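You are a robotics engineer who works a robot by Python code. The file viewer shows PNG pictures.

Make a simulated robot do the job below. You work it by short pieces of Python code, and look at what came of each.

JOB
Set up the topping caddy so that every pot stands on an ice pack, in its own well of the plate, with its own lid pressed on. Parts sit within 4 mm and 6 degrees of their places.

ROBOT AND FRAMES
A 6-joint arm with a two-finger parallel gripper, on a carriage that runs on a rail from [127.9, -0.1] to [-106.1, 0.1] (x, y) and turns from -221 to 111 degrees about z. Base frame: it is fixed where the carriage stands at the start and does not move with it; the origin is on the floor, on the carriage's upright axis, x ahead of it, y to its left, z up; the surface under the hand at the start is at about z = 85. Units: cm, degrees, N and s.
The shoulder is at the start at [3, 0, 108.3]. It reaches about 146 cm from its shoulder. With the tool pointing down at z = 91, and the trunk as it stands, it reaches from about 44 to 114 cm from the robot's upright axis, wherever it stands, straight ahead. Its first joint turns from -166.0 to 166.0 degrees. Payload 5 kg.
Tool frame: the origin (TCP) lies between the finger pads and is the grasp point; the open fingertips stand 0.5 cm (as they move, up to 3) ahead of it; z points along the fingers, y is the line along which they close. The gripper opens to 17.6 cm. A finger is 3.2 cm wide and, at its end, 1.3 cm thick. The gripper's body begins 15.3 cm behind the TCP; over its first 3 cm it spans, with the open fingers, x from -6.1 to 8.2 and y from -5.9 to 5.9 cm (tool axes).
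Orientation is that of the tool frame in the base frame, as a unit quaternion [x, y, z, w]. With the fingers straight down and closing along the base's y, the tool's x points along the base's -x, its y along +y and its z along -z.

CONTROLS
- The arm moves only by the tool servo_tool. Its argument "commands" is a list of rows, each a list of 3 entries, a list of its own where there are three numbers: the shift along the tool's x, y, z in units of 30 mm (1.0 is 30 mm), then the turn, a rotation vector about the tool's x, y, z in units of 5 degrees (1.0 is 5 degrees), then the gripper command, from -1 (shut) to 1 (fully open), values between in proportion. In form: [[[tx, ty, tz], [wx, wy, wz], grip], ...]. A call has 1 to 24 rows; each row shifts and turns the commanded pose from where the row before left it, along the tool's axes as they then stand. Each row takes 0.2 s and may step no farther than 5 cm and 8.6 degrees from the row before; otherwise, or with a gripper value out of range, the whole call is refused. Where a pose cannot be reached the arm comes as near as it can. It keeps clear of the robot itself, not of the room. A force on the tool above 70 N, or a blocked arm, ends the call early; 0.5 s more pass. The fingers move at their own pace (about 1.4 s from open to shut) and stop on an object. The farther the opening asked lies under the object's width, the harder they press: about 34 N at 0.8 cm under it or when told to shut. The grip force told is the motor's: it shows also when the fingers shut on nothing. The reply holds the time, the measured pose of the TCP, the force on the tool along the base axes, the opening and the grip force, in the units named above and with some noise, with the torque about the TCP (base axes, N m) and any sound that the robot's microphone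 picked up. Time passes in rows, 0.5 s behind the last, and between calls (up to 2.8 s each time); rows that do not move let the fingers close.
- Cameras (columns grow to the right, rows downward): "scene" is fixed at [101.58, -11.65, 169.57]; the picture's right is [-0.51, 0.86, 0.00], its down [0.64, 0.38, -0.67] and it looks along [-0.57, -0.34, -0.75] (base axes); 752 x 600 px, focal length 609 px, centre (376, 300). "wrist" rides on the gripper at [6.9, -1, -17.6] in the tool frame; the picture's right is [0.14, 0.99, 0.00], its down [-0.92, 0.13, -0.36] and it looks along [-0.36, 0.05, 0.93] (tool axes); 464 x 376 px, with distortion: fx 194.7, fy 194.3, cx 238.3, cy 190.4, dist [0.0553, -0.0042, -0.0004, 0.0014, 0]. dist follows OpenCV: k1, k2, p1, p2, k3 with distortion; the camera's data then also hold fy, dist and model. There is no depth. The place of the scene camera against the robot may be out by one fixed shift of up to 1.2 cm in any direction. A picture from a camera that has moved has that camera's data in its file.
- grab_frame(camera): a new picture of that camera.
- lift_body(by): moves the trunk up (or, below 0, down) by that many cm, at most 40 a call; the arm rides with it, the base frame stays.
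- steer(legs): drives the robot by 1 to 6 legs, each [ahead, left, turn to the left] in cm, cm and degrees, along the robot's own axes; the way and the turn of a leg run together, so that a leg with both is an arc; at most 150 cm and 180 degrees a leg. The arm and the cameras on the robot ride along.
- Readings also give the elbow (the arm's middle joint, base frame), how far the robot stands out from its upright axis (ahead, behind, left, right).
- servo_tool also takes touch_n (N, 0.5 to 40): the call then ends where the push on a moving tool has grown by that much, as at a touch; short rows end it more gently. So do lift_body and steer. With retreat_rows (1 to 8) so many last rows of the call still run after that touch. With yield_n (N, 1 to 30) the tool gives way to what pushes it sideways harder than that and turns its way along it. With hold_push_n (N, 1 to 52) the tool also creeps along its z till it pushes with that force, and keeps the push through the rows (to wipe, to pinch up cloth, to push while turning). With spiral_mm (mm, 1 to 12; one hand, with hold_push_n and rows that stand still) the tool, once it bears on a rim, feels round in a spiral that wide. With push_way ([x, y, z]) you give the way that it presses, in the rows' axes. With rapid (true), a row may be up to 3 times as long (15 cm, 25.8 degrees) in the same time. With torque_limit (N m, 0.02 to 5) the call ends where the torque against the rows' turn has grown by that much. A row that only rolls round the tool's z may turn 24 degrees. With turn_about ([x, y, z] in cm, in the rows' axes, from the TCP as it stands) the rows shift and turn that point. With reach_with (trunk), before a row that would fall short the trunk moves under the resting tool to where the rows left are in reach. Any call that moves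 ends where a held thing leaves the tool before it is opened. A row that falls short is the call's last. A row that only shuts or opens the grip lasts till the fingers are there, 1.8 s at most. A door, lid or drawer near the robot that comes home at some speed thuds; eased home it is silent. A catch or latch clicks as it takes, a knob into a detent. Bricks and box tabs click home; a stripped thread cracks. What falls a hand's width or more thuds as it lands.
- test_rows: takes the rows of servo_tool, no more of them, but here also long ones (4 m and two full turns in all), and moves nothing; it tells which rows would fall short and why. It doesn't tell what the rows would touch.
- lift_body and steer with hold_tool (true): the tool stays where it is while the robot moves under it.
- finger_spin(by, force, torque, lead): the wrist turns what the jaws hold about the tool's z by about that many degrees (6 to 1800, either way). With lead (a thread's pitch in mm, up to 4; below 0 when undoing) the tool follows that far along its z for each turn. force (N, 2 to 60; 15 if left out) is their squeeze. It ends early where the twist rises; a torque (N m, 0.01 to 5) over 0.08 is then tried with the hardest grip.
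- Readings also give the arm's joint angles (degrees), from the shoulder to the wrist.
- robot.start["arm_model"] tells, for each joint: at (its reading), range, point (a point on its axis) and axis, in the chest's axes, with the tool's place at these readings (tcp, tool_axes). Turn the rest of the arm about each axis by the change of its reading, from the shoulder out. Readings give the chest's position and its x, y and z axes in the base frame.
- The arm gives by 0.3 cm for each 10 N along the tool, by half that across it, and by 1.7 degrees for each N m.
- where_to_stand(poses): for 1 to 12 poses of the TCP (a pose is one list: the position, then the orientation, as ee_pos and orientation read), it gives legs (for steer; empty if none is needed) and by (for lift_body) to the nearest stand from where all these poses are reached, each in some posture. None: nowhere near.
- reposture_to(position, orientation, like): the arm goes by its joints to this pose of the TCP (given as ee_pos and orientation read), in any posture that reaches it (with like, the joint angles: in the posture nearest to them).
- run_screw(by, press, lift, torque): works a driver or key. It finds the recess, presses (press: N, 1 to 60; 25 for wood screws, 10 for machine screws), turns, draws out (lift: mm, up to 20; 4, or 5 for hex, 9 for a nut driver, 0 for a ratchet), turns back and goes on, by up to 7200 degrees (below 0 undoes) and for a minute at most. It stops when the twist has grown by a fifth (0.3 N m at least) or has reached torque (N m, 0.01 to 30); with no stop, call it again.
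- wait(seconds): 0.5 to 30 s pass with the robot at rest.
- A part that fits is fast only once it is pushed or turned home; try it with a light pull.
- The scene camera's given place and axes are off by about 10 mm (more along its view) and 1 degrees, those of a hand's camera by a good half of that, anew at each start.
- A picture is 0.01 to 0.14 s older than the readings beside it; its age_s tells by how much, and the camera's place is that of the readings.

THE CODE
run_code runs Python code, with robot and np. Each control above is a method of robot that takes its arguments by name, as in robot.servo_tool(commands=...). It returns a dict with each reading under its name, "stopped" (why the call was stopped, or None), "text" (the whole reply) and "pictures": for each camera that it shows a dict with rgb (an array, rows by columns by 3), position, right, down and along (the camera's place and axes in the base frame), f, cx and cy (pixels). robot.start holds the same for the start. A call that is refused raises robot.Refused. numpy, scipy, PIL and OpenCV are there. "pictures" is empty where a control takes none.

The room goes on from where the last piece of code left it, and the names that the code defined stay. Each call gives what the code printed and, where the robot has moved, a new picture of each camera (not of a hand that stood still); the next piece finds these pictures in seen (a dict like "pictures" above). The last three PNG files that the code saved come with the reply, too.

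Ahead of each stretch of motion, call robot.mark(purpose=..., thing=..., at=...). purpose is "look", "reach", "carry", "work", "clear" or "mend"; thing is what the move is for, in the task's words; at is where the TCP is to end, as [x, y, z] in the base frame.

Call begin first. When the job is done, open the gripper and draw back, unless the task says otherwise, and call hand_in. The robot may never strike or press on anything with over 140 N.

Request:
begin()

```text
The code runs in /workdir/runs/start0.
t: 0.0
ee_pos: [37.24, -46.28, 120.57]
orientation: [0.0, 1.0, 0.0, 0.0]
wrist_force: [-0.3, -0.3, -1.1]
moment: [0.03, 0.03, 0.01]
grip_width: 17.6
grip_force: 0.0
joint angles: [53.6, 8.3, 0.0, 109.7, 0.0, 62.0, -53.6]
elbow: [11.31, -11.09, 172.13]
trunk travel left (down, up): [-5.0, 30.0]
robot x, y, heading: [-0.22, 0.11, -0.4]
stands out: [151.0, 129.1, 32.9, 58.3]
chest position: [-0.04, 0.08, 108.25]
chest axes: [[1.0, 0.0, 0.0], [0.0, 1.0, 0.0], [0.0, 0.0, 1.0]]
at 0 s; pictures: scene, wrist
```

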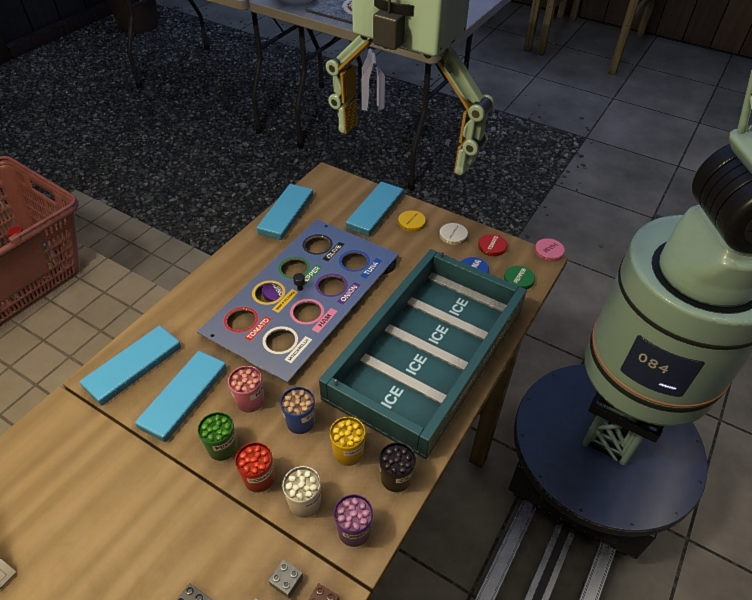

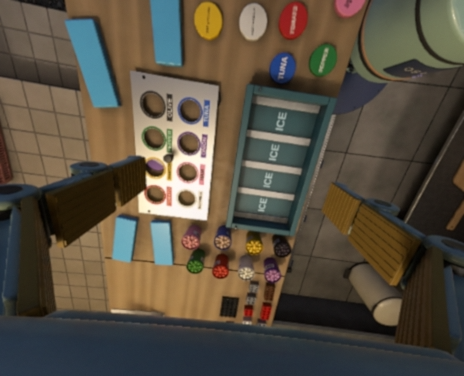

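```python
import cv2, json
from PIL import Image
print({k:(v if k!='pictures' else None) for k,v in robot.start.items()})
P=robot.start['pictures']
for c in P:
    print(c,{k:v for k,v in P[c].items() if k!='rgb'})
def save(a,name,s=1,box=None):
    im=Image.fromarray(np.asarray(a).astype(np.uint8))
    if box: im=im.crop(box)
    im=im.resize((int(im.width*s),int(im.height*s)),Image.BICUBIC); im.save(name)
save(P['scene']['rgb'],'a.png',4,(180,150,460,400))
save(P['scene']['rgb'],'b.png',4,(310,190,590,470))
save(P['wrist']['rgb'],'c.png',3)
```

```text
{'stopped': None, 'text': 't: 0.0\nee_pos: [37.24, -46.28, 120.57]\norientation: [0.0, 1.0, 0.0, 0.0]\nwrist_force: [-0.3, -0.3, -1.1]\nmoment: [0.03, 0.03, 0.01]\ngrip_width: 17.6\ngrip_force: 0.0\njoint angles: [53.6, 8.3, 0.0, 109.7, 0.0, 62.0, -53.6]\nelbow: [11.31, -11.09, 172.13]\ntrunk travel left (down, up): [-5.0, 30.0]\nrobot x, y, heading: [-0.22, 0.11, -0.4]\nstands out: [151.0, 129.1, 32.9, 58.3]\nchest position: [-0.04, 0.08, 108.25]\nchest axes: [[1.0, 0.0, 0.0], [0.0, 1.0, 0.0], [0.0, 0.0, 1.0]]', 't': 0.0, 'ee_pos': [37.24, -46.28, 120.57], 'orientation': [0.0, 1.0, 0.0, 0.0], 'wrist_force': [-0.3, -0.3, -1.1], 'moment': [0.03, 0.03, 0.01], 'grip_width': 17.6, 'grip_force': 0.0, 'joint angles': [53.6, 8.3, 0.0, 109.7, 0.0, 62.0, -53.6], 'elbow': [11.31, -11.09, 172.13], 'trunk travel left (down, up)': [-5.0, 30.0], 'robot x, y, heading': [-0.22, 0.11, -0.4], 'stands out': [151.0, 129.1, 32.9, 58.3], 'chest position': [-0.04, 0.08, 108.25], 'chest axes': [[1.0, 0.0, 0.0], [0.0, 1.0, 0.0], [0.0, 0.0, 1.0]], 'pictures': None, 'arm_model': {'at': [53.57, 8.33, 0.0, 109.66, -0.01, 62.01, -53.57], 'range': [[-164.0, 164.0], [-84.0, 118.0], [0.0, 0.0], [2.0, 147.0], [-164.0, 164.0], [-115.0, 115.0], [-172.0, 172.0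]], 'point': [[3.0, 0.0, -17.8], [3.0, 0.0, 0.0], [4.68, -2.27, 19.28], [11.24, -11.16, 63.62], [20.38, -23.55, 60.53], [37.15, -46.28, 45.52], [37.15, -46.28, 38.52]], 'axis': [[0.0, 0.0, -1.0], [0.8046, 0.5938, 0.0], [0.0, 0.0, 0.0], [0.8046, 0.5938, 0.0], [0.5243, -0.7105, -0.4693], [0.8046, 0.5938, -0.0001], [-0.0001, 0.0, -1.0]], 'slides': [False, False, False, False, False, False, False], 'tcp': [37.15, -46.28, 12.22], 'tool_axes': [[-1.0, 0.0, 0.0001], [0.0, 1.0, 0.0], [-0.0001, 0.0, -1.0]]}}
scene {'position': array([101.58, -11.65, 169.57]), 'right': array([-0.511 ,  0.8596,  0.    ]), 'down': array([ 0.6415,  0.3814, -0.6657]), 'along': array([-0.5722, -0.3402, -0.7463]), 'f': 609.1, 'cx': 376.0, 'cy': 300.0, 'age_s': 0.102}
wrist {'position': array([ 30.22, -47.21, 137.95]), 'right': array([-1.381e-01,  9.904e-01, -1.000e-04]), 'down': array([0.923 , 0.1287, 0.3626]), 'along': array([ 0.3592,  0.0499, -0.932 ]), 'f': 194.7, 'cx': 238.3, 'cy': 190.4, 'fy': 194.3, 'dist': array([ 0.0553, -0.0042, -0.0004,  0.0014,  0.    ]), 'model': 'radial', 'age_s': 0.095}
at 0 s; pictures: a.png, b.png, c.png
```

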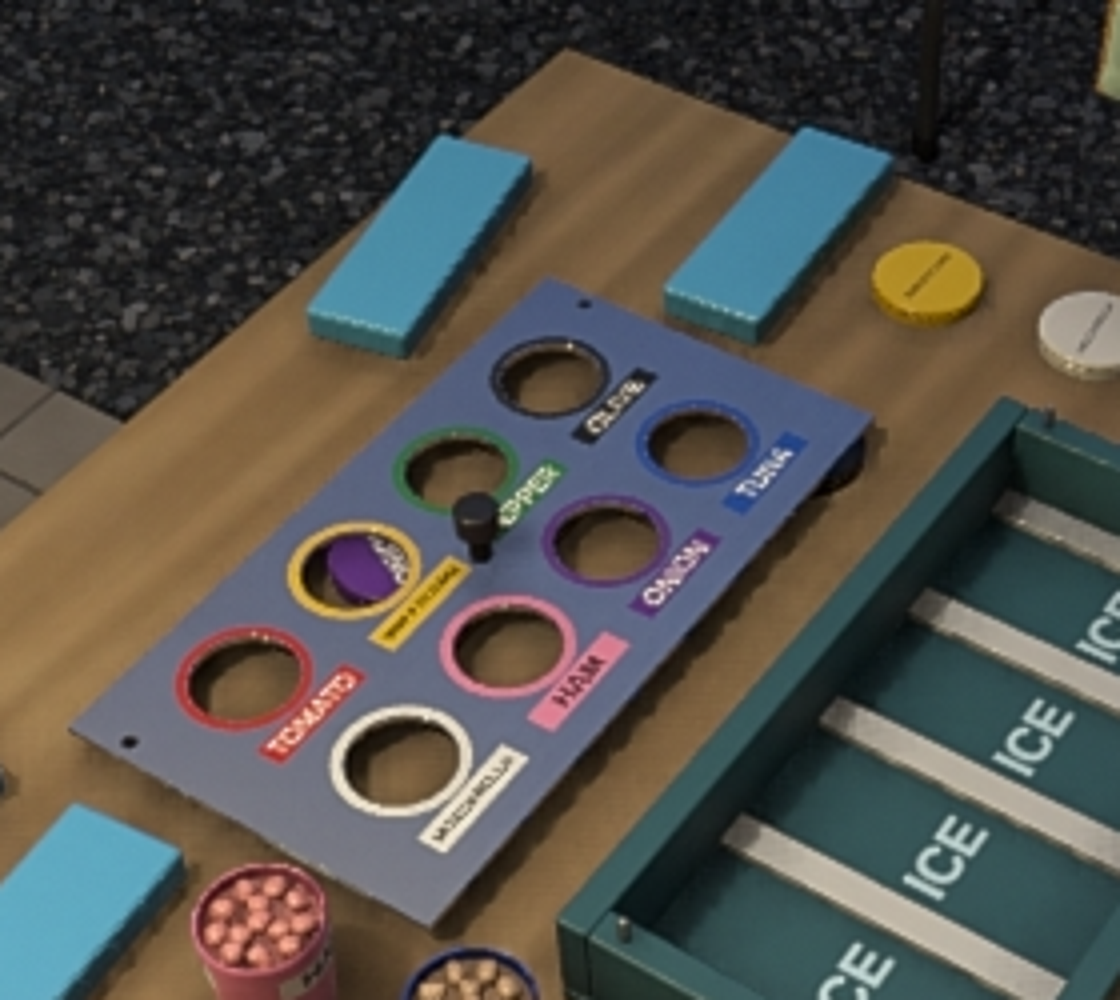

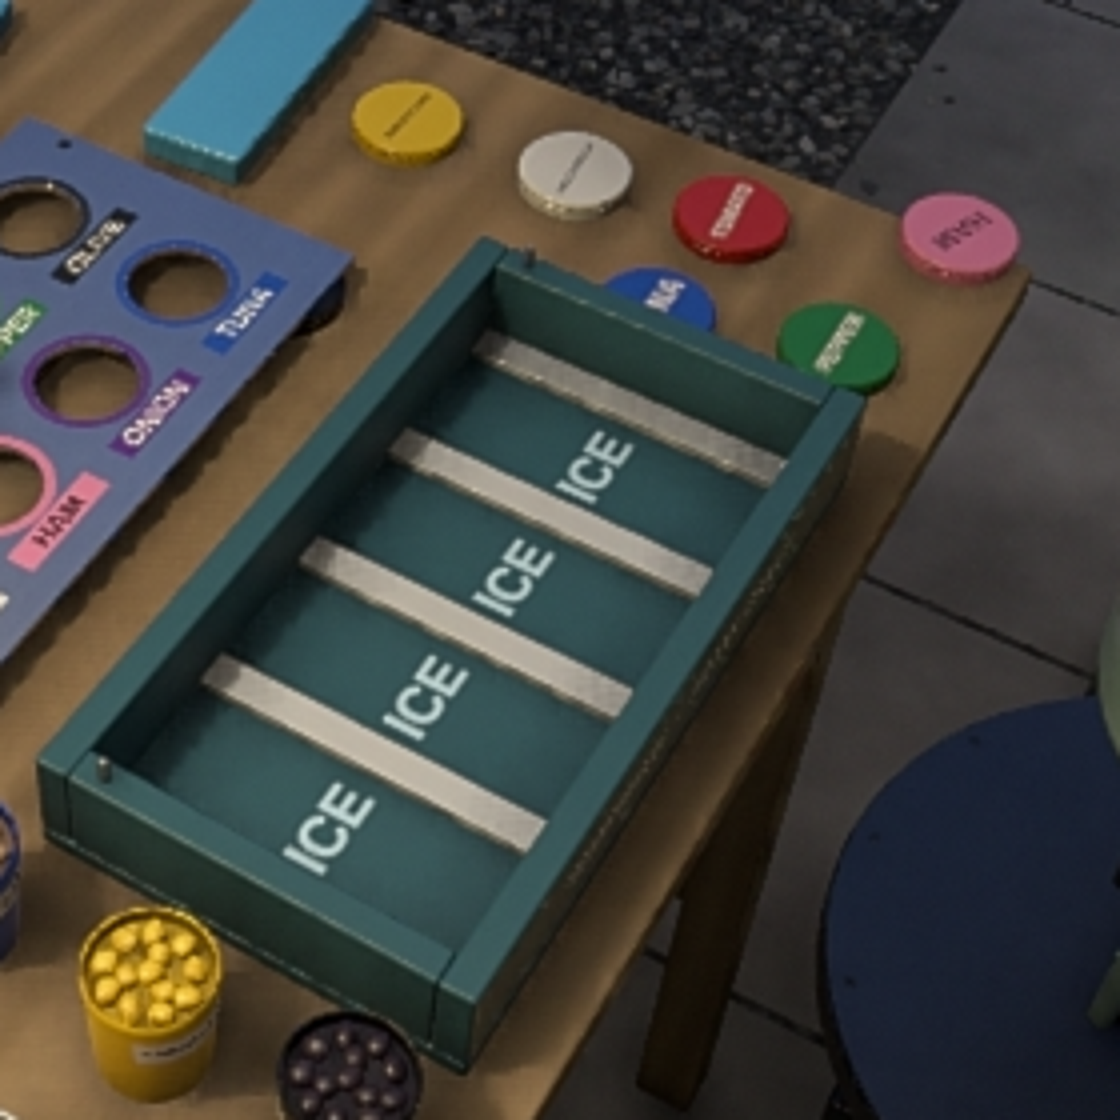

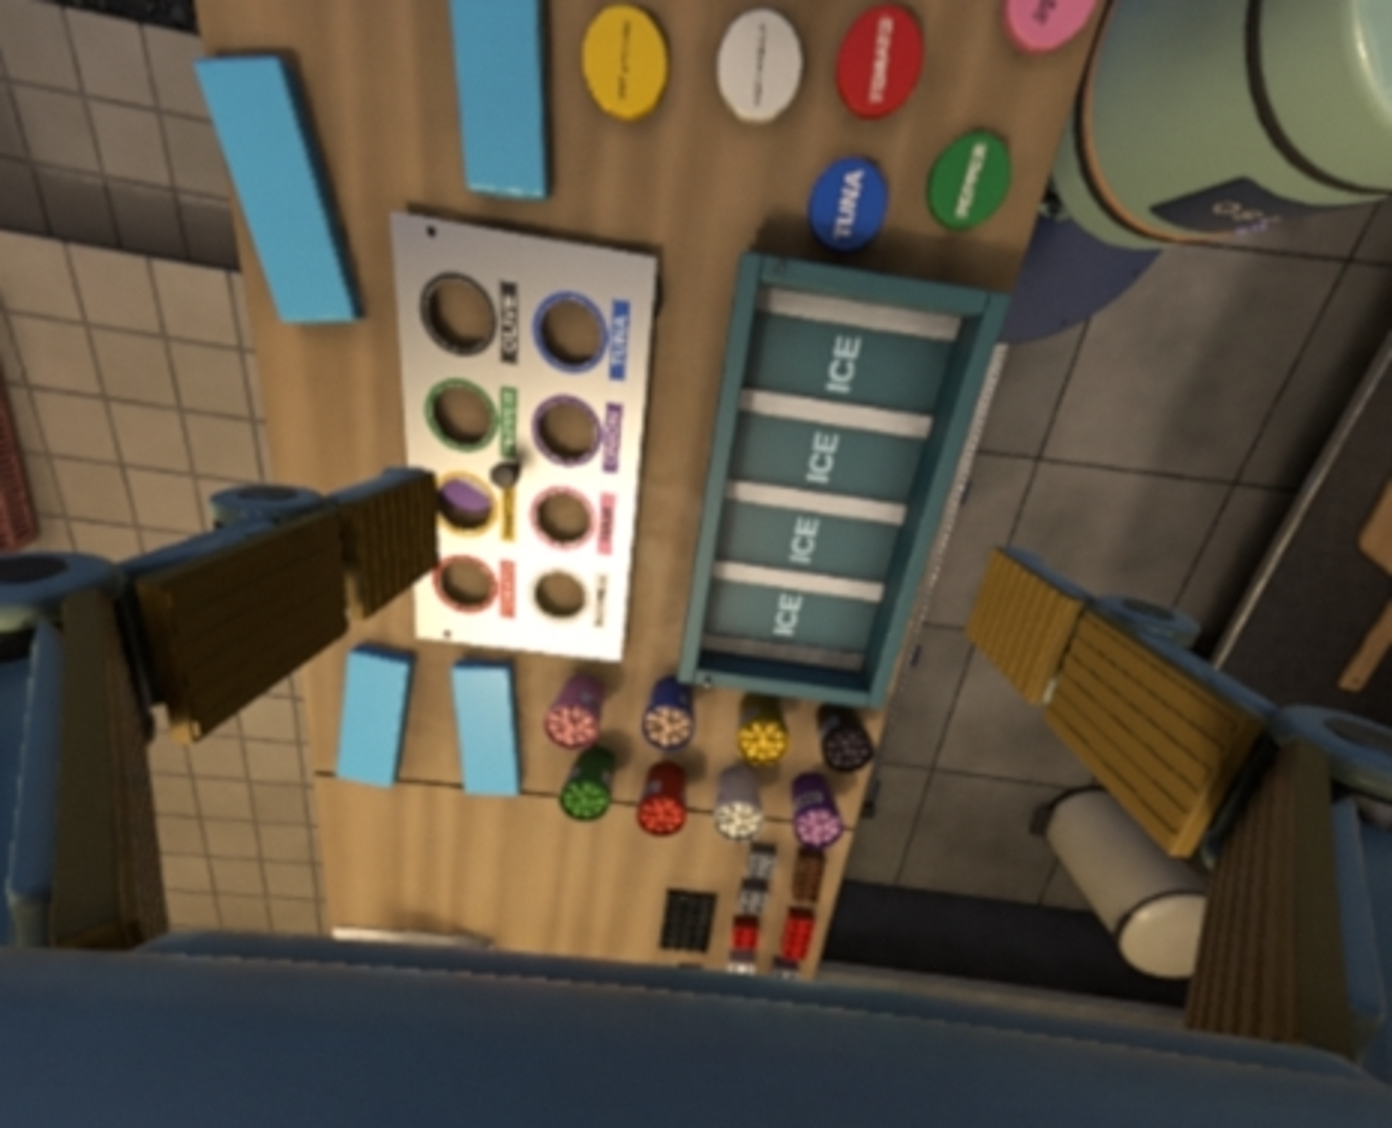

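```python
from scipy.spatial.transform import Rotation as Rot
def grab(cam,n=6):
    acc=None
    for i in range(n):
        r=robot.grab_frame(camera=cam)
        p=r['pictures'][cam]
        acc=p['rgb'].astype(float) if acc is None else acc+p['rgb']
    p=dict(p); p['rgb']=(acc/n); p['reply']={k:v for k,v in r.items() if k!='pictures'}
    return p
S0=grab('scene',8); W0=grab('wrist',8)
print(S0['reply']); print({k:v for k,v in W0.items() if k not in('rgb',)})
save(S0['rgb'],'a.png',4,(180,340,440,560))
save(S0['rgb'],'b.png',4,(60,300,280,470))
save(W0['rgb'],'c.png',5,(110,60,350,300))
```

```text
{'stopped': None, 'text': 'taken', 'taken': ''}
{'position': array([ 30.22, -47.21, 137.95]), 'right': array([-1.381e-01,  9.904e-01, -1.000e-04]), 'down': array([0.923 , 0.1287, 0.3626]), 'along': array([ 0.3592,  0.0499, -0.932 ]), 'f': 194.7, 'cx': 238.3, 'cy': 190.4, 'fy': 194.3, 'dist': array([ 0.0553, -0.0042, -0.0004,  0.0014,  0.    ]), 'model': 'radial', 'age_s': 0.095, 'reply': {'stopped': None, 'text': 'taken', 'taken': ''}}
at 0 s; pictures: a.png, b.png, c.png
```

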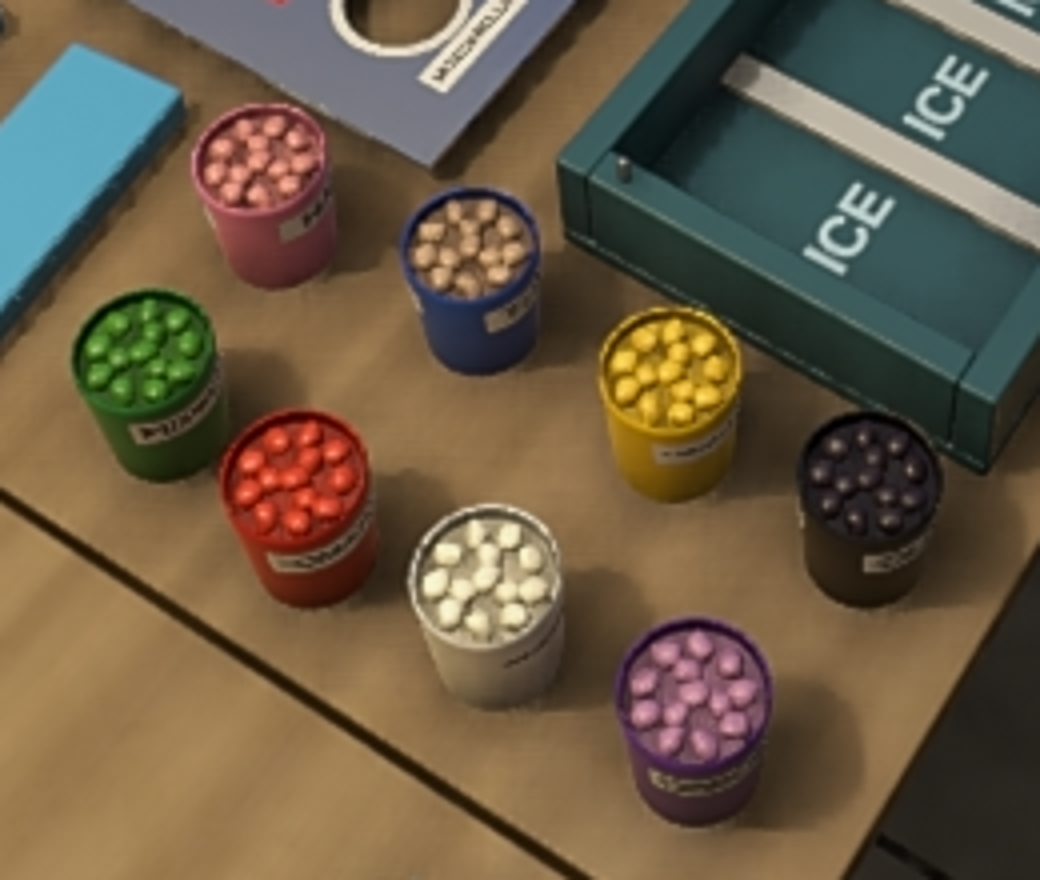

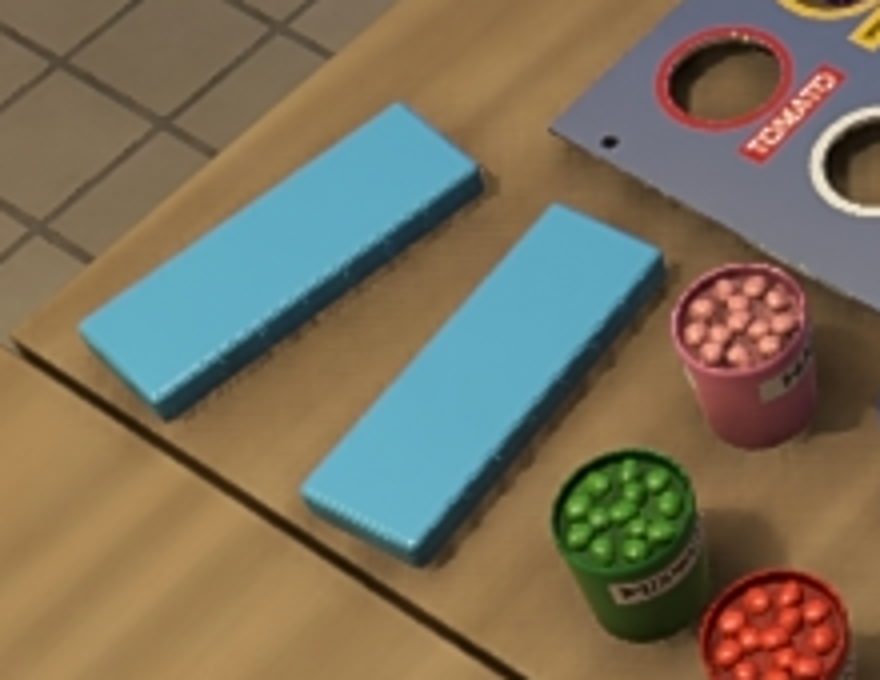

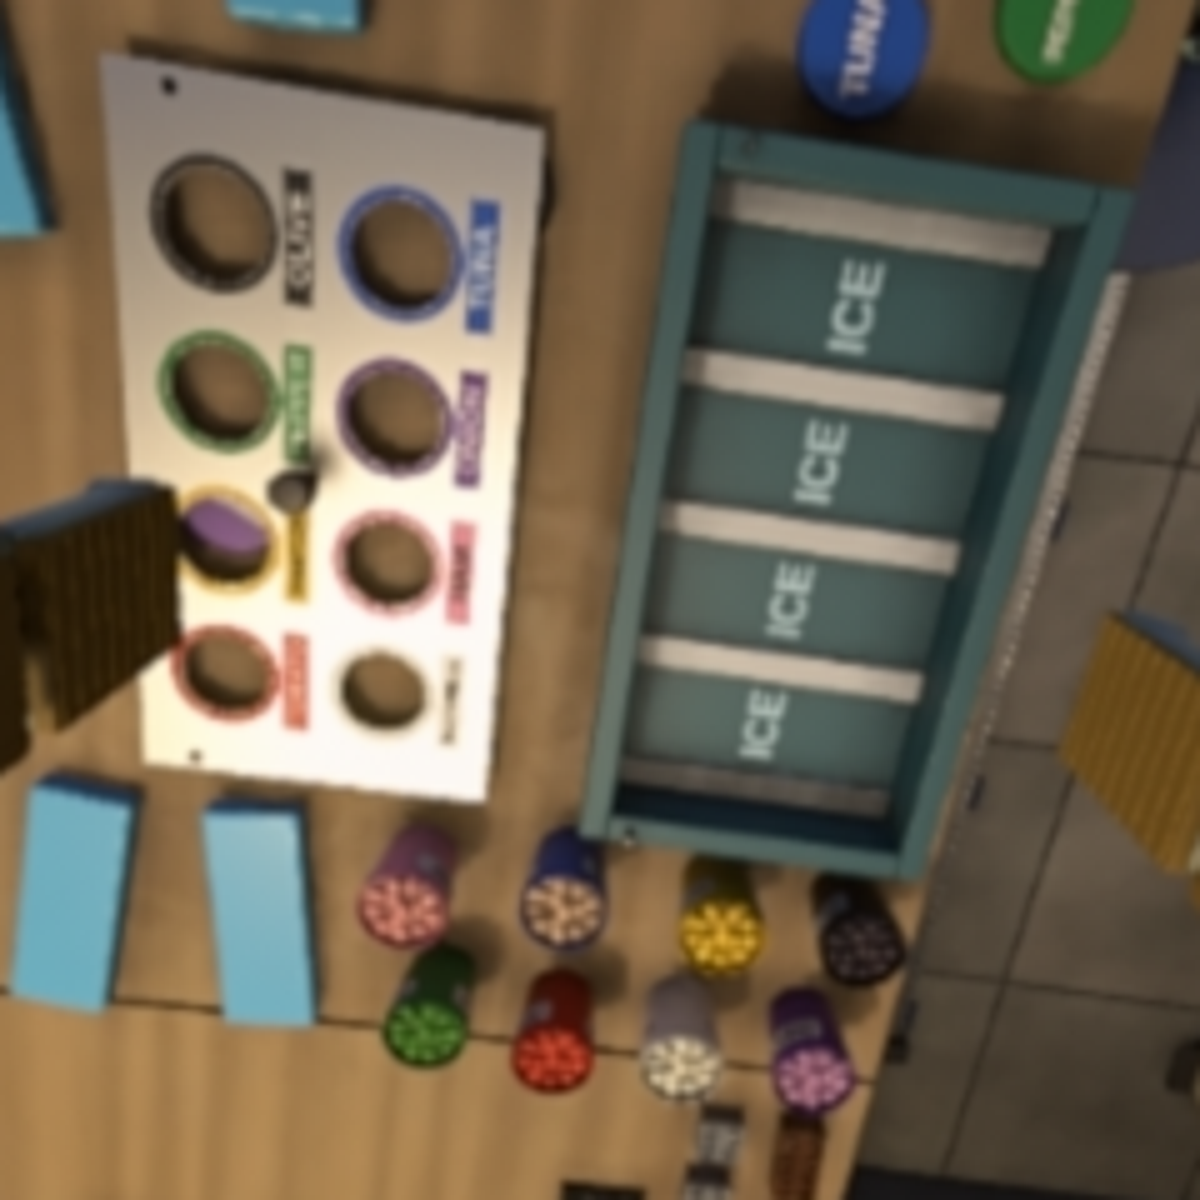

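```python
def camR(c):
    M=np.stack([c['right'],c['down'],c['along']],1).astype(float)
    u,s,vt=np.linalg.svd(M); return u@vt
def ray(c,uv):
    uv=np.atleast_2d(np.array(uv,float))
    K=np.array([[c['f'],0,c['cx']],[0,c.get('fy',c['f']),c['cy']],[0,0,1.]])
    d=np.array(c.get('dist',np.zeros(5)),float)
    n=cv2.undistortPointsIter(uv.reshape(-1,1,2),K,d,None,None,(3,50,1e-10)).reshape(-1,2)
    v=np.c_[n,np.ones(len(n))]@camR(c).T
    return v/np.linalg.norm(v,axis=1,keepdims=True)
def proj(c,X):
    X=np.atleast_2d(np.array(X,float)); p=(X-c['position'])@camR(c)
    x=p[:,0]/p[:,2]; y=p[:,1]/p[:,2]
    k1,k2,p1,p2,k3=c.get('dist',np.zeros(5)); r2=x*x+y*y
    k=1+k1*r2+k2*r2**2+k3*r2**3
    xd=x*k+2*p1*x*y+p2*(r2+2*x*x); yd=y*k+p1*(r2+2*y*y)+2*p2*x*y
    return np.c_[c['f']*xd+c['cx'],c.get('fy',c['f'])*yd+c['cy']]
def onz(c,uv,z):
    v=ray(c,uv); t=(z-c['position'][2])/v[:,2]; return (c['position']+v*t[:,None]).squeeze()
def tri(obs):
    A=np.zeros((3,3));b=np.zeros(3)
    for c,uv in obs:
        v=ray(c,uv)[0]; M=np.eye(3)-np.outer(v,v); A+=M; b+=M@c['position']
    X=np.linalg.solve(A,b)
    return X,[np.round(proj(c,X)[0]-uv,1) for c,uv in obs]
def cr(o,s): return lambda u,v: np.array([o[0]+u/s,o[1]+v/s])
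sa=cr((180,150),4); sb=cr((310,190),4); sc=cr((180,340),4); sd=cr((60,300),4); wa=cr((110,60),5); wb=cr((0,0),3)
C0={'pl_a':(sa(547,278),wa(101,55)),'pl_b':(sa(874,416),wa(545,128)),'pl_c':(sa(431,926),wa(485,802)),'pl_d':(sa(70,730),wa(145,762)),
'h1':(sa(585,303),wa(168,86)),'h2':(sa(129,742),wa(195,755)),'knob':(sa(475,509),wa(289,494)),
'cd_a':(sb(482,238),wa(692,118)),'cd_b':(sb(868,398),wa(1135,192)),'cd_c':(sb(472,1008),wa(918,880)),'cd_d':(sb(38,762),wa(580,835)),
'pin1':(sb(529,250),wa(752,148)),'pin2':(sb(104,760),wa(629,838)),
'Lyel':(sb(408,117),wb(625,61)),'Lwhi':(sb(575,168),wb(760,64)),'Lred':(sb(731,212),wb(880,60)),'Lgrn':(sb(839,341),wb(970,179)),
'Pham':(sc(260,158),wa(403,910)),'Ptuna':(sc(470,244),wa(564,912)),'Pcorn':(sc(671,367),wa(722,938)),'Poliv':(sc(870,477),wa(862,945)),
'Ppep':(sc(144,351),wa(425,1030)),'Ptom':(sc(295,475),wa(552,1057)),'Pmoz':(sc(486,575),wa(681,1067)),'Poni':(sc(694,691),wa(813,1080)),
'i1a':(sa(441,136),wb(196,60)),'i1b':(sa(531,158),wb(277,56)),'i1c':(sa(404,336),wb(355,319)),'i1d':(sa(308,313),wb(283,322)),
'i2c':(sa(756,320),wb(546,195)),'i2d':(sa(665,292),wb(468,190)),
'i3a':(sd(398,101),wa(35,785)),'i3b':(sd(481,166),wa(135,798)),'i3c':(sd(160,403),wa(105,1012)),'i3d':(sd(79,327),wa(10,1002)),
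'i4a':(sd(555,203),wa(202,813)),'i4b':(sd(663,250),wa(300,812)),'i4c':(sd(414,547),wa(316,1025)),'i4d':(sd(300,490),wa(224,1025)),
'r1a':(sb(473,352),wa(715,213)),'r2a':(sb(388,455),wa(685,382)),'r3a':(sb(300,562),wa(660,528)),'r4a':(sb(203,680),wa(637,660)),
}
np.set_printoptions(precision=2,suppress=True,linewidth=150)
T0={}
for k,(a,b) in C0.items():
    X,e=tri([(S0,a),(W0,b)]); T0[k]=X; print(k,X,e)
```

```text
pl_a [ 24.97 -71.87  86.57] [array([-1.6, -0.8]), array([ 1.9, -0.1])]
pl_b [ 24.71 -52.39  85.83] [array([-0.9, -0.1]), array([ 0.7, -0.3])]
pl_c [ 60.77 -52.49  86.91] [array([0.5, 0.2]), array([-0.3,  0.1])]
pl_d [ 60.6  -72.02  87.04] [array([-0.1, -0. ]), array([ 0.1, -0. ])]
h1 [ 25.7  -69.02  86.67] [array([-1.7, -0.8]), array([ 1.8, -0.1])]
h2 [ 59.8  -69.29  87.04] [array([0.3, 0.2]), array([-0.2,  0.1])]
knob [ 42.82 -63.01  89.79] [array([-0.5, -0.2]), array([ 0.4, -0.1])]
cd_a [ 23.89 -45.85  89.53] [array([-0.3,  0. ]), array([ 0.3, -0.1])]
cd_b [ 24.32 -26.17  89.63] [array([ 0.2, -0.1]), array([-0.2,  0.1])]
cd_c [ 60.44 -27.16  90.21] [array([1.2, 0. ]), array([-0.6,  0.2])]
cd_d [ 59.92 -46.6   90.59] [array([0.2, 0. ]), array([-0.1,  0. ])]
pin1 [ 24.77 -43.11  90.8 ] [array([-0.7,  0.1]), array([ 0.6, -0.3])]
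pin2 [ 59.09 -43.96  91.66] [array([0.5, 0.1]), array([-0.3,  0.1])]
Lyel [ 12.93 -55.83  84.58] [array([-1.4, -0.1]), array([ 1.3, -0.6])]
Lwhi [ 11.69 -46.43  84.28] [array([-0.8,  0.1]), array([ 0.7, -0.4])]
Lred [ 10.4  -38.06  84.11] [array([-0.2,  0.1]), array([ 0.2, -0.2])]
Lgrn [ 16.54 -29.69  84.52] [array([ 0.2, -0.1]), array([-0.2,  0.1])]
Pham [ 65.93 -56.19  91.16] [array([1.1, 0.4]), array([-0.6,  0.2])]
Ptuna [ 64.89 -47.03  91.06] [array([1. , 0.3]), array([-0.5,  0.2])]
Pcorn [ 65.4  -37.75  91.06] [array([1. , 0.2]), array([-0.5,  0.2])]
Poliv [ 65.16 -29.5   90.48] [array([1.6, 0.1]), array([-0.8,  0.2])]
Ppep [ 74.61 -54.5   90.94] [array([1.6, 0.7]), array([-0.8,  0.4])]
Ptom [ 75.66 -46.7   90.94] [array([1.9, 0.6]), array([-0.9,  0.3])]
Pmoz [ 75.26 -38.77  91.  ] [array([2. , 0.5]), array([-0.9,  0.3])]
Poni [ 75.05 -30.57  91.  ] [array([2. , 0.3]), array([-0.8,  0.2])]
i1a [ 18.43 -83.34  86.96] [array([-1.4, -1.1]), array([2.6, 0.5])]
i1b [ 17.17 -78.32  86.61] [array([-1.7, -1.1]), array([2.7, 0.3])]
i1c [ 32.68 -75.1   86.98] [array([-1. , -0.6]), array([ 1.2, -0.1])]
i1d [ 33.77 -80.39  87.03] [array([-1.2, -0.9]), array([1.6, 0. ])]
i2c [ 22.   -60.87  86.25] [array([-1. , -0.3]), array([ 0.9, -0.2])]
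i2d [ 22.54 -66.29  86.26] [array([-2. , -0.8]), array([ 2.1, -0.2])]
i3a [ 62.91 -78.36  87.28] [array([1. , 0.7]), array([-0.9,  0.2])]
i3b [ 63.46 -73.16  86.68] [array([1.3, 0.8]), array([-1. ,  0.3])]
i3c [ 79.06 -75.28  87.34] [array([1.7, 1.1]), array([-1.1,  0.4])]
i3d [ 78.36 -80.55  87.85] [array([1. , 0.7]), array([-0.7,  0.3])]
i4a [ 63.56 -68.93  87.19] [array([0.5, 0.3]), array([-0.3,  0.1])]
i4b [ 62.98 -63.46  86.92] [array([1.2, 0.6]), array([-0.7,  0.2])]
i4c [ 78.59 -62.15  87.31] [array([2.2, 1.1]), array([-1.2,  0.5])]
i4d [ 79.08 -67.75  87.42] [array([1.1, 0.6]), array([-0.6,  0.3])]
r1a [ 27.24 -44.13  85.63] [array([ 0.5, -0. ]), array([-0.4,  0.2])]
r2a [ 35.21 -44.37  85.82] [array([0.6, 0. ]), array([-0.4,  0.1])]
r3a [ 42.93 -44.54  86.13] [array([0.7, 0.1]), array([-0.4,  0.1])]
r4a [ 50.68 -44.75  86.36] [array([0.8, 0.1]), array([-0.4,  0.1])]
at 0 s; pictures: none, as the robot has not moved
```

```python
save(S0['rgb'],'a.png',5,(310,0,520,190))
g=np.clip((S0['rgb']/255)**0.6*255,0,255)
save(g,'b.png',8,(310,340,450,465))
save(g,'c.png',8,(395,240,535,365))
```

```text
at 0 s; pictures: a.png, b.png, c.png
```

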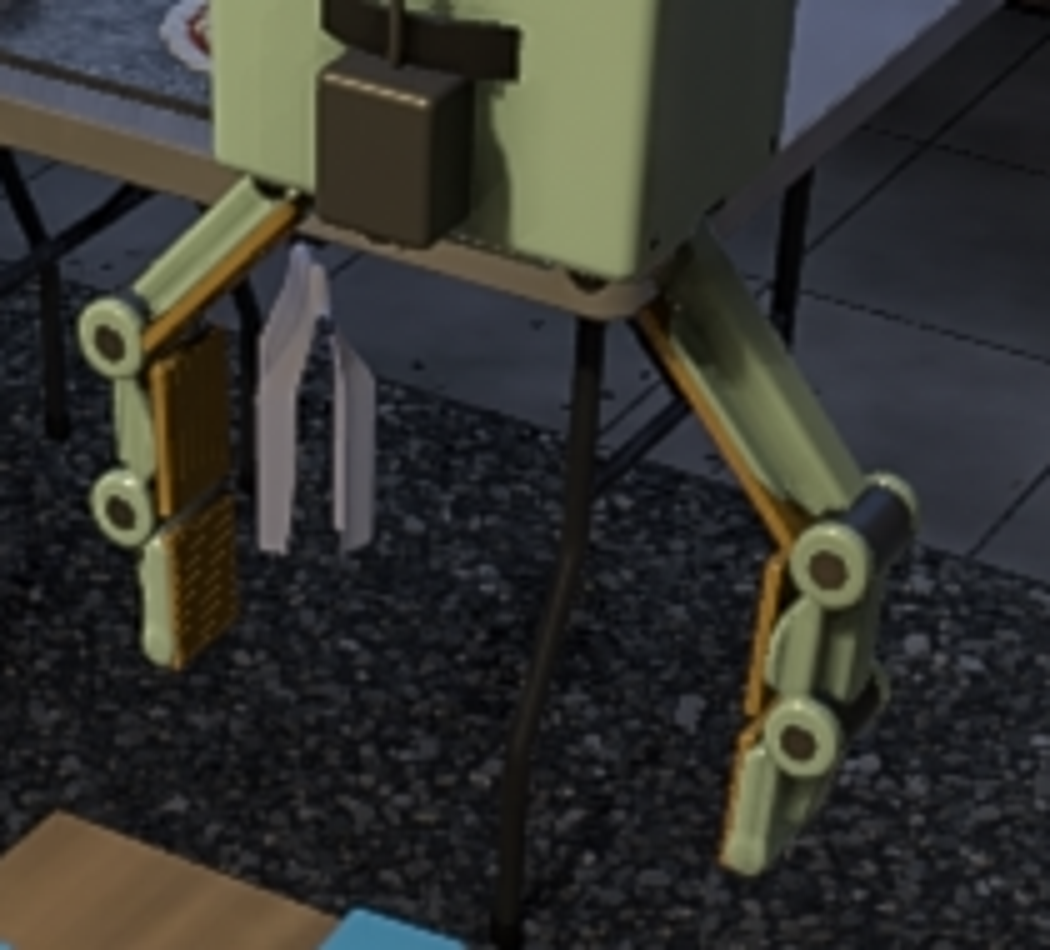

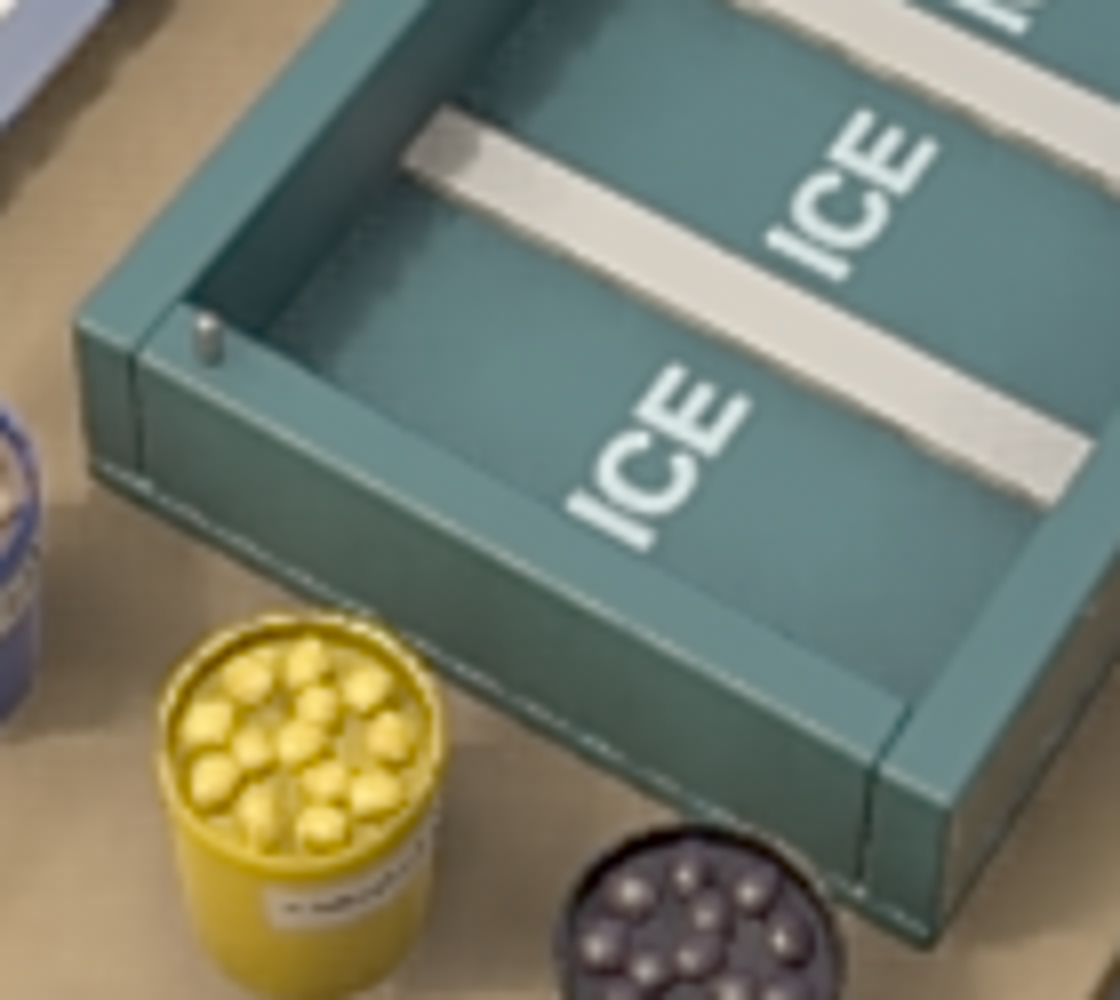

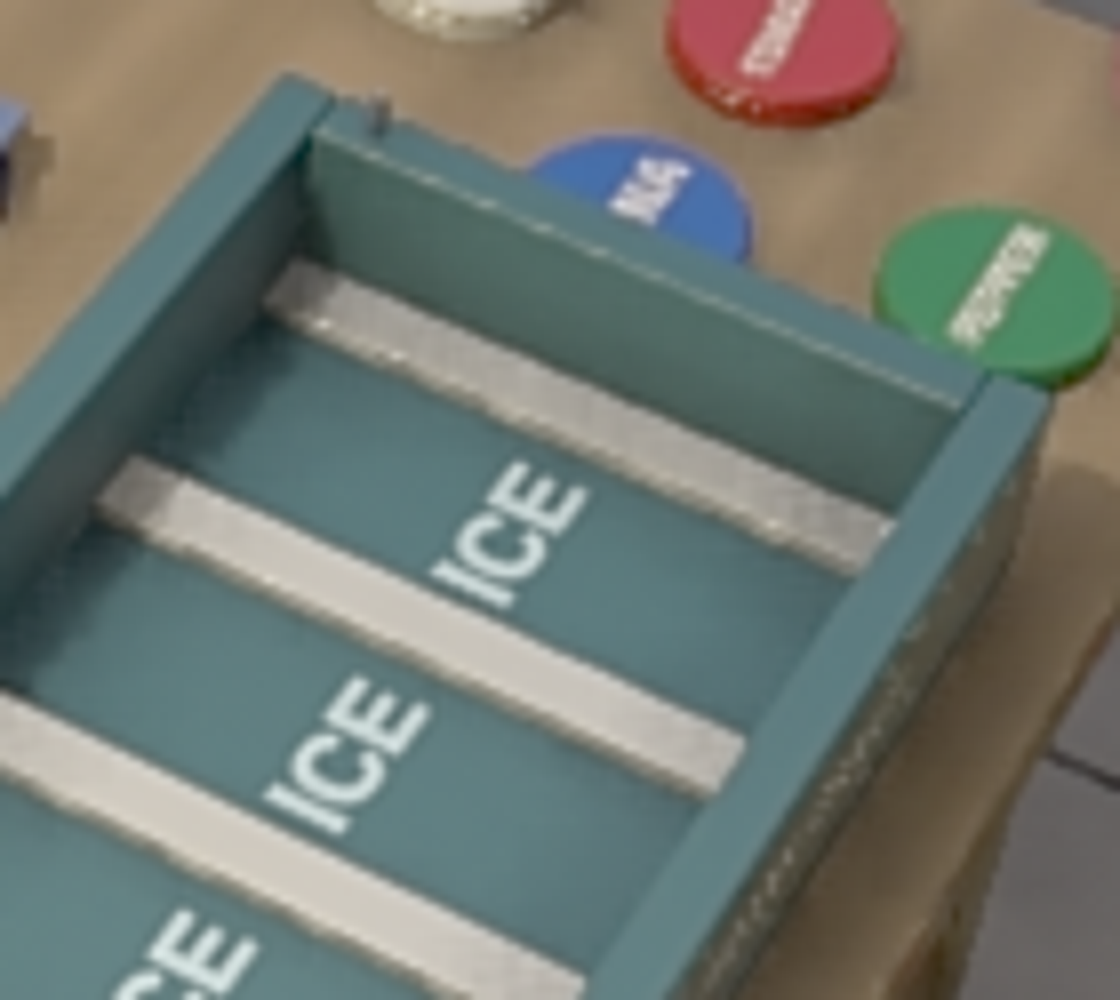

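```python
R0=Rot.from_quat([0,1,0,0])
def Ry(yaw): return Rot.from_euler('z',yaw,degrees=True)*R0
def yaw_of(R):
    M=(R*R0.inv()).as_matrix(); return np.degrees(np.arctan2(M[1,0]-M[0,1],M[0,0]+M[1,1]))
def g_of(w): return float(np.clip(w/8.8-1,-1,1))
ST={'p':np.array([37.15,-46.28,120.5]),'R':Ry(0),'w':17.6}
LOG=[]
def rows_from(poses,p=None,R=None):
    p=ST['p'].copy() if p is None else p; R=ST['R'] if R is None else R; rows=[]
    for q,Q,w in poses:
        t=R.inv().apply(q-p)/3.0; r=(R.inv()*Q).as_rotvec(degrees=True)/5.0
        rows.append([[float(x) for x in t],[float(x) for x in r],g_of(w)]); p=q;R=Q
    return rows
def path(wps,vmax=4.4,wmax=7.8,blend=4.0,acc=1.6,w=None,wspan=(0,1),rspan=(0,1),R=None):
    """waypoints (positions) from ST, rounded corners, eased speed; R and opening change over the given fraction of the way"""
    pts=[ST['p']]+[np.array(x,float) for x in wps]; R1=ST['R'] if R is None else R; w1=ST['w'] if w is None else w
    D=[pts[0]]
    for i in range(1,len(pts)-1):
        a,b,c=pts[i-1],pts[i],pts[i+1]; la=np.linalg.norm(b-a); lc=np.linalg.norm(c-b)
        ra=min(blend,la*(0.5 if i>1 else 0.6)); rc=min(blend,lc*(0.5 if i<len(pts)-2 else 0.6))
        s=b+(a-b)/la*ra; e=b+(c-b)/lc*rc
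        for t in np.linspace(0,1,12): D.append((1-t)**2*s+2*t*(1-t)*b+t*t*e)
    D.append(pts[-1]); D=np.array(D); L=np.r_[0,np.cumsum(np.linalg.norm(np.diff(D,axis=0),axis=1))]
    u=np.linspace(0,1,801); Pp=np.stack([np.interp(u*L[-1],L,D[:,k]) for k in range(3)],1)
    rv=(R1*ST['R'].inv()).as_rotvec(); ang=np.degrees(np.linalg.norm(rv))
    fr=np.clip((u-rspan[0])/(rspan[1]-rspan[0]),0,1); fw=np.clip((u-wspan[0])/(wspan[1]-wspan[0]),0,1)
    cost=np.r_[0,np.cumsum(np.maximum(np.maximum(np.diff(u)*L[-1]/vmax,np.diff(fr)*ang/wmax),1e-9))]
    T=cost[-1]; a=acc/vmax
    n=1
    while True:
        v=np.minimum(1,np.minimum(np.arange(1,n+1),np.arange(n,0,-1))*a)
        if v.sum()>=T: break
        n+=1
    s=np.cumsum(v)/v.sum()*T; out=[]
    for si in s:
        ui=np.interp(si,cost,u)
        out.append((np.array([np.interp(ui,u,Pp[:,k]) for k in range(3)]),Rot.from_rotvec(rv*np.interp(ui,u,fr))*ST['R'],ST['w']+(w1-ST['w'])*np.interp(ui,u,fw)))
    return out
def show(r):
    R=Rot.from_quat(r['orientation']); e=(R*ST['R'].inv()).as_rotvec(degrees=True)
    print('t',r['t'],'pos',r['ee_pos'],'err',np.array(r['ee_pos'])-ST['p'],'rot err',e,'yaw %.2f'%yaw_of(R),'F',r['wrist_force'],'M',r['moment'],'w',r['grip_width'],r['grip_force'],'stop',r['stopped'])
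    known={'stopped','text','t','ee_pos','orientation','wrist_force','moment','grip_width','grip_force','joint angles','elbow','trunk travel left (down, up)','robot x, y, heading','stands out','chest position','chest axes','pictures'}
    ex={k:v for k,v in r.items() if k not in known}
    if ex: print('   ',ex)
def run(poses,**kw):
    global last
    for i in range(0,len(poses),24):
        ch=poses[i:i+24]
        r=robot.servo_tool(commands=rows_from(ch),**kw); last=r
        ST['p'],ST['R'],ST['w']=ch[-1][0].copy(),ch[-1][1],ch[-1][2]
        LOG.append(({k:v for k,v in r.items() if k!='pictures'},dict(ST)))
        show(r)
        if r['stopped']:
            ST['p']=np.array(r['ee_pos']); return r
    return r
def hold(w,n=1): return [(ST['p'].copy(),ST['R'],w)]*n
V={}
def snap(name,n=6):
    w=grab('wrist',n); s=grab('scene',n)
    V[name]={'w':w,'s':s,'cmd':dict(ST),'r':{k:v for k,v in last.items() if k!='pictures'}}
    return w,s
last=robot.start
V['0']={'w':W0,'s':S0,'cmd':dict(ST),'r':{k:v for k,v in last.items() if k!='pictures'}}
ps=path([[25.5,-79.3,101]],R=Ry(11.3),w=8.0)
print(len(ps)); print(robot.test_rows(commands=rows_from(ps))['text'])
robot.mark(purpose='reach',thing='ice pack',at=[25.5,-79.3,88.5])
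r=run(ps); print(r['text'])
w,s=snap('1'); print({k:v for k,v in w.items() if k!='rgb'})
save(w['rgb'],'a.png',3)
```

```text
11
every row is in reach
t 2.7 pos [25.47, -79.25, 101.11] err [-0.03  0.05  0.11] rot err [ 0.33  0.15 -0.16] yaw 11.14 F [0.1, -0.8, 0.5] M [-0.04, -0.02, 0.01] w 7.97 0.0 stop None
    {"joints allow a turn about the tool's z of": [250.0, -80.0]}
t: 2.7
ee_pos: [25.47, -79.25, 101.11]
orientation: [-0.097, 0.995, 0.003, -0.001]
wrist_force: [0.1, -0.8, 0.5]
moment: [-0.04, -0.02, 0.01]
grip_width: 7.97
grip_force: 0.0
joint angles: [74.2, 36.0, 0.0, 89.8, 0.1, 54.6, -85.4]
elbow: [14.31, -40.64, 158.29]
joints allow a turn about the tool's z of: [250.0, -80.0]
trunk travel left (down, up): [-5.0, 30.0]
robot x, y, heading: [-0.22, 0.11, -0.4]
stands out: [151.0, 129.1, 33.0, 86.3]
chest position: [-0.05, 0.1, 108.26]
chest axes: [[1.0, 0.0, 0.0], [0.0, 1.0, -0.0003], [0.0, 0.0003, 1.0]]
{'position': array([ 18.83, -81.55, 118.61]), 'right': array([-0.33,  0.95,  0.01]), 'down': array([0.88, 0.3 , 0.37]), 'along': array([ 0.34,  0.12, -0.93]), 'f': 194.7, 'cx': 238.3, 'cy': 190.4, 'fy': 194.3, 'dist': array([ 0.06, -0.  , -0.  ,  0.  ,  0.  ]), 'model': 'radial', 'age_s': 0.087, 'reply': {'stopped': None, 'text': 'taken', 'taken': ''}}
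at 3 s; pictures: scene, wrist, a.png
```

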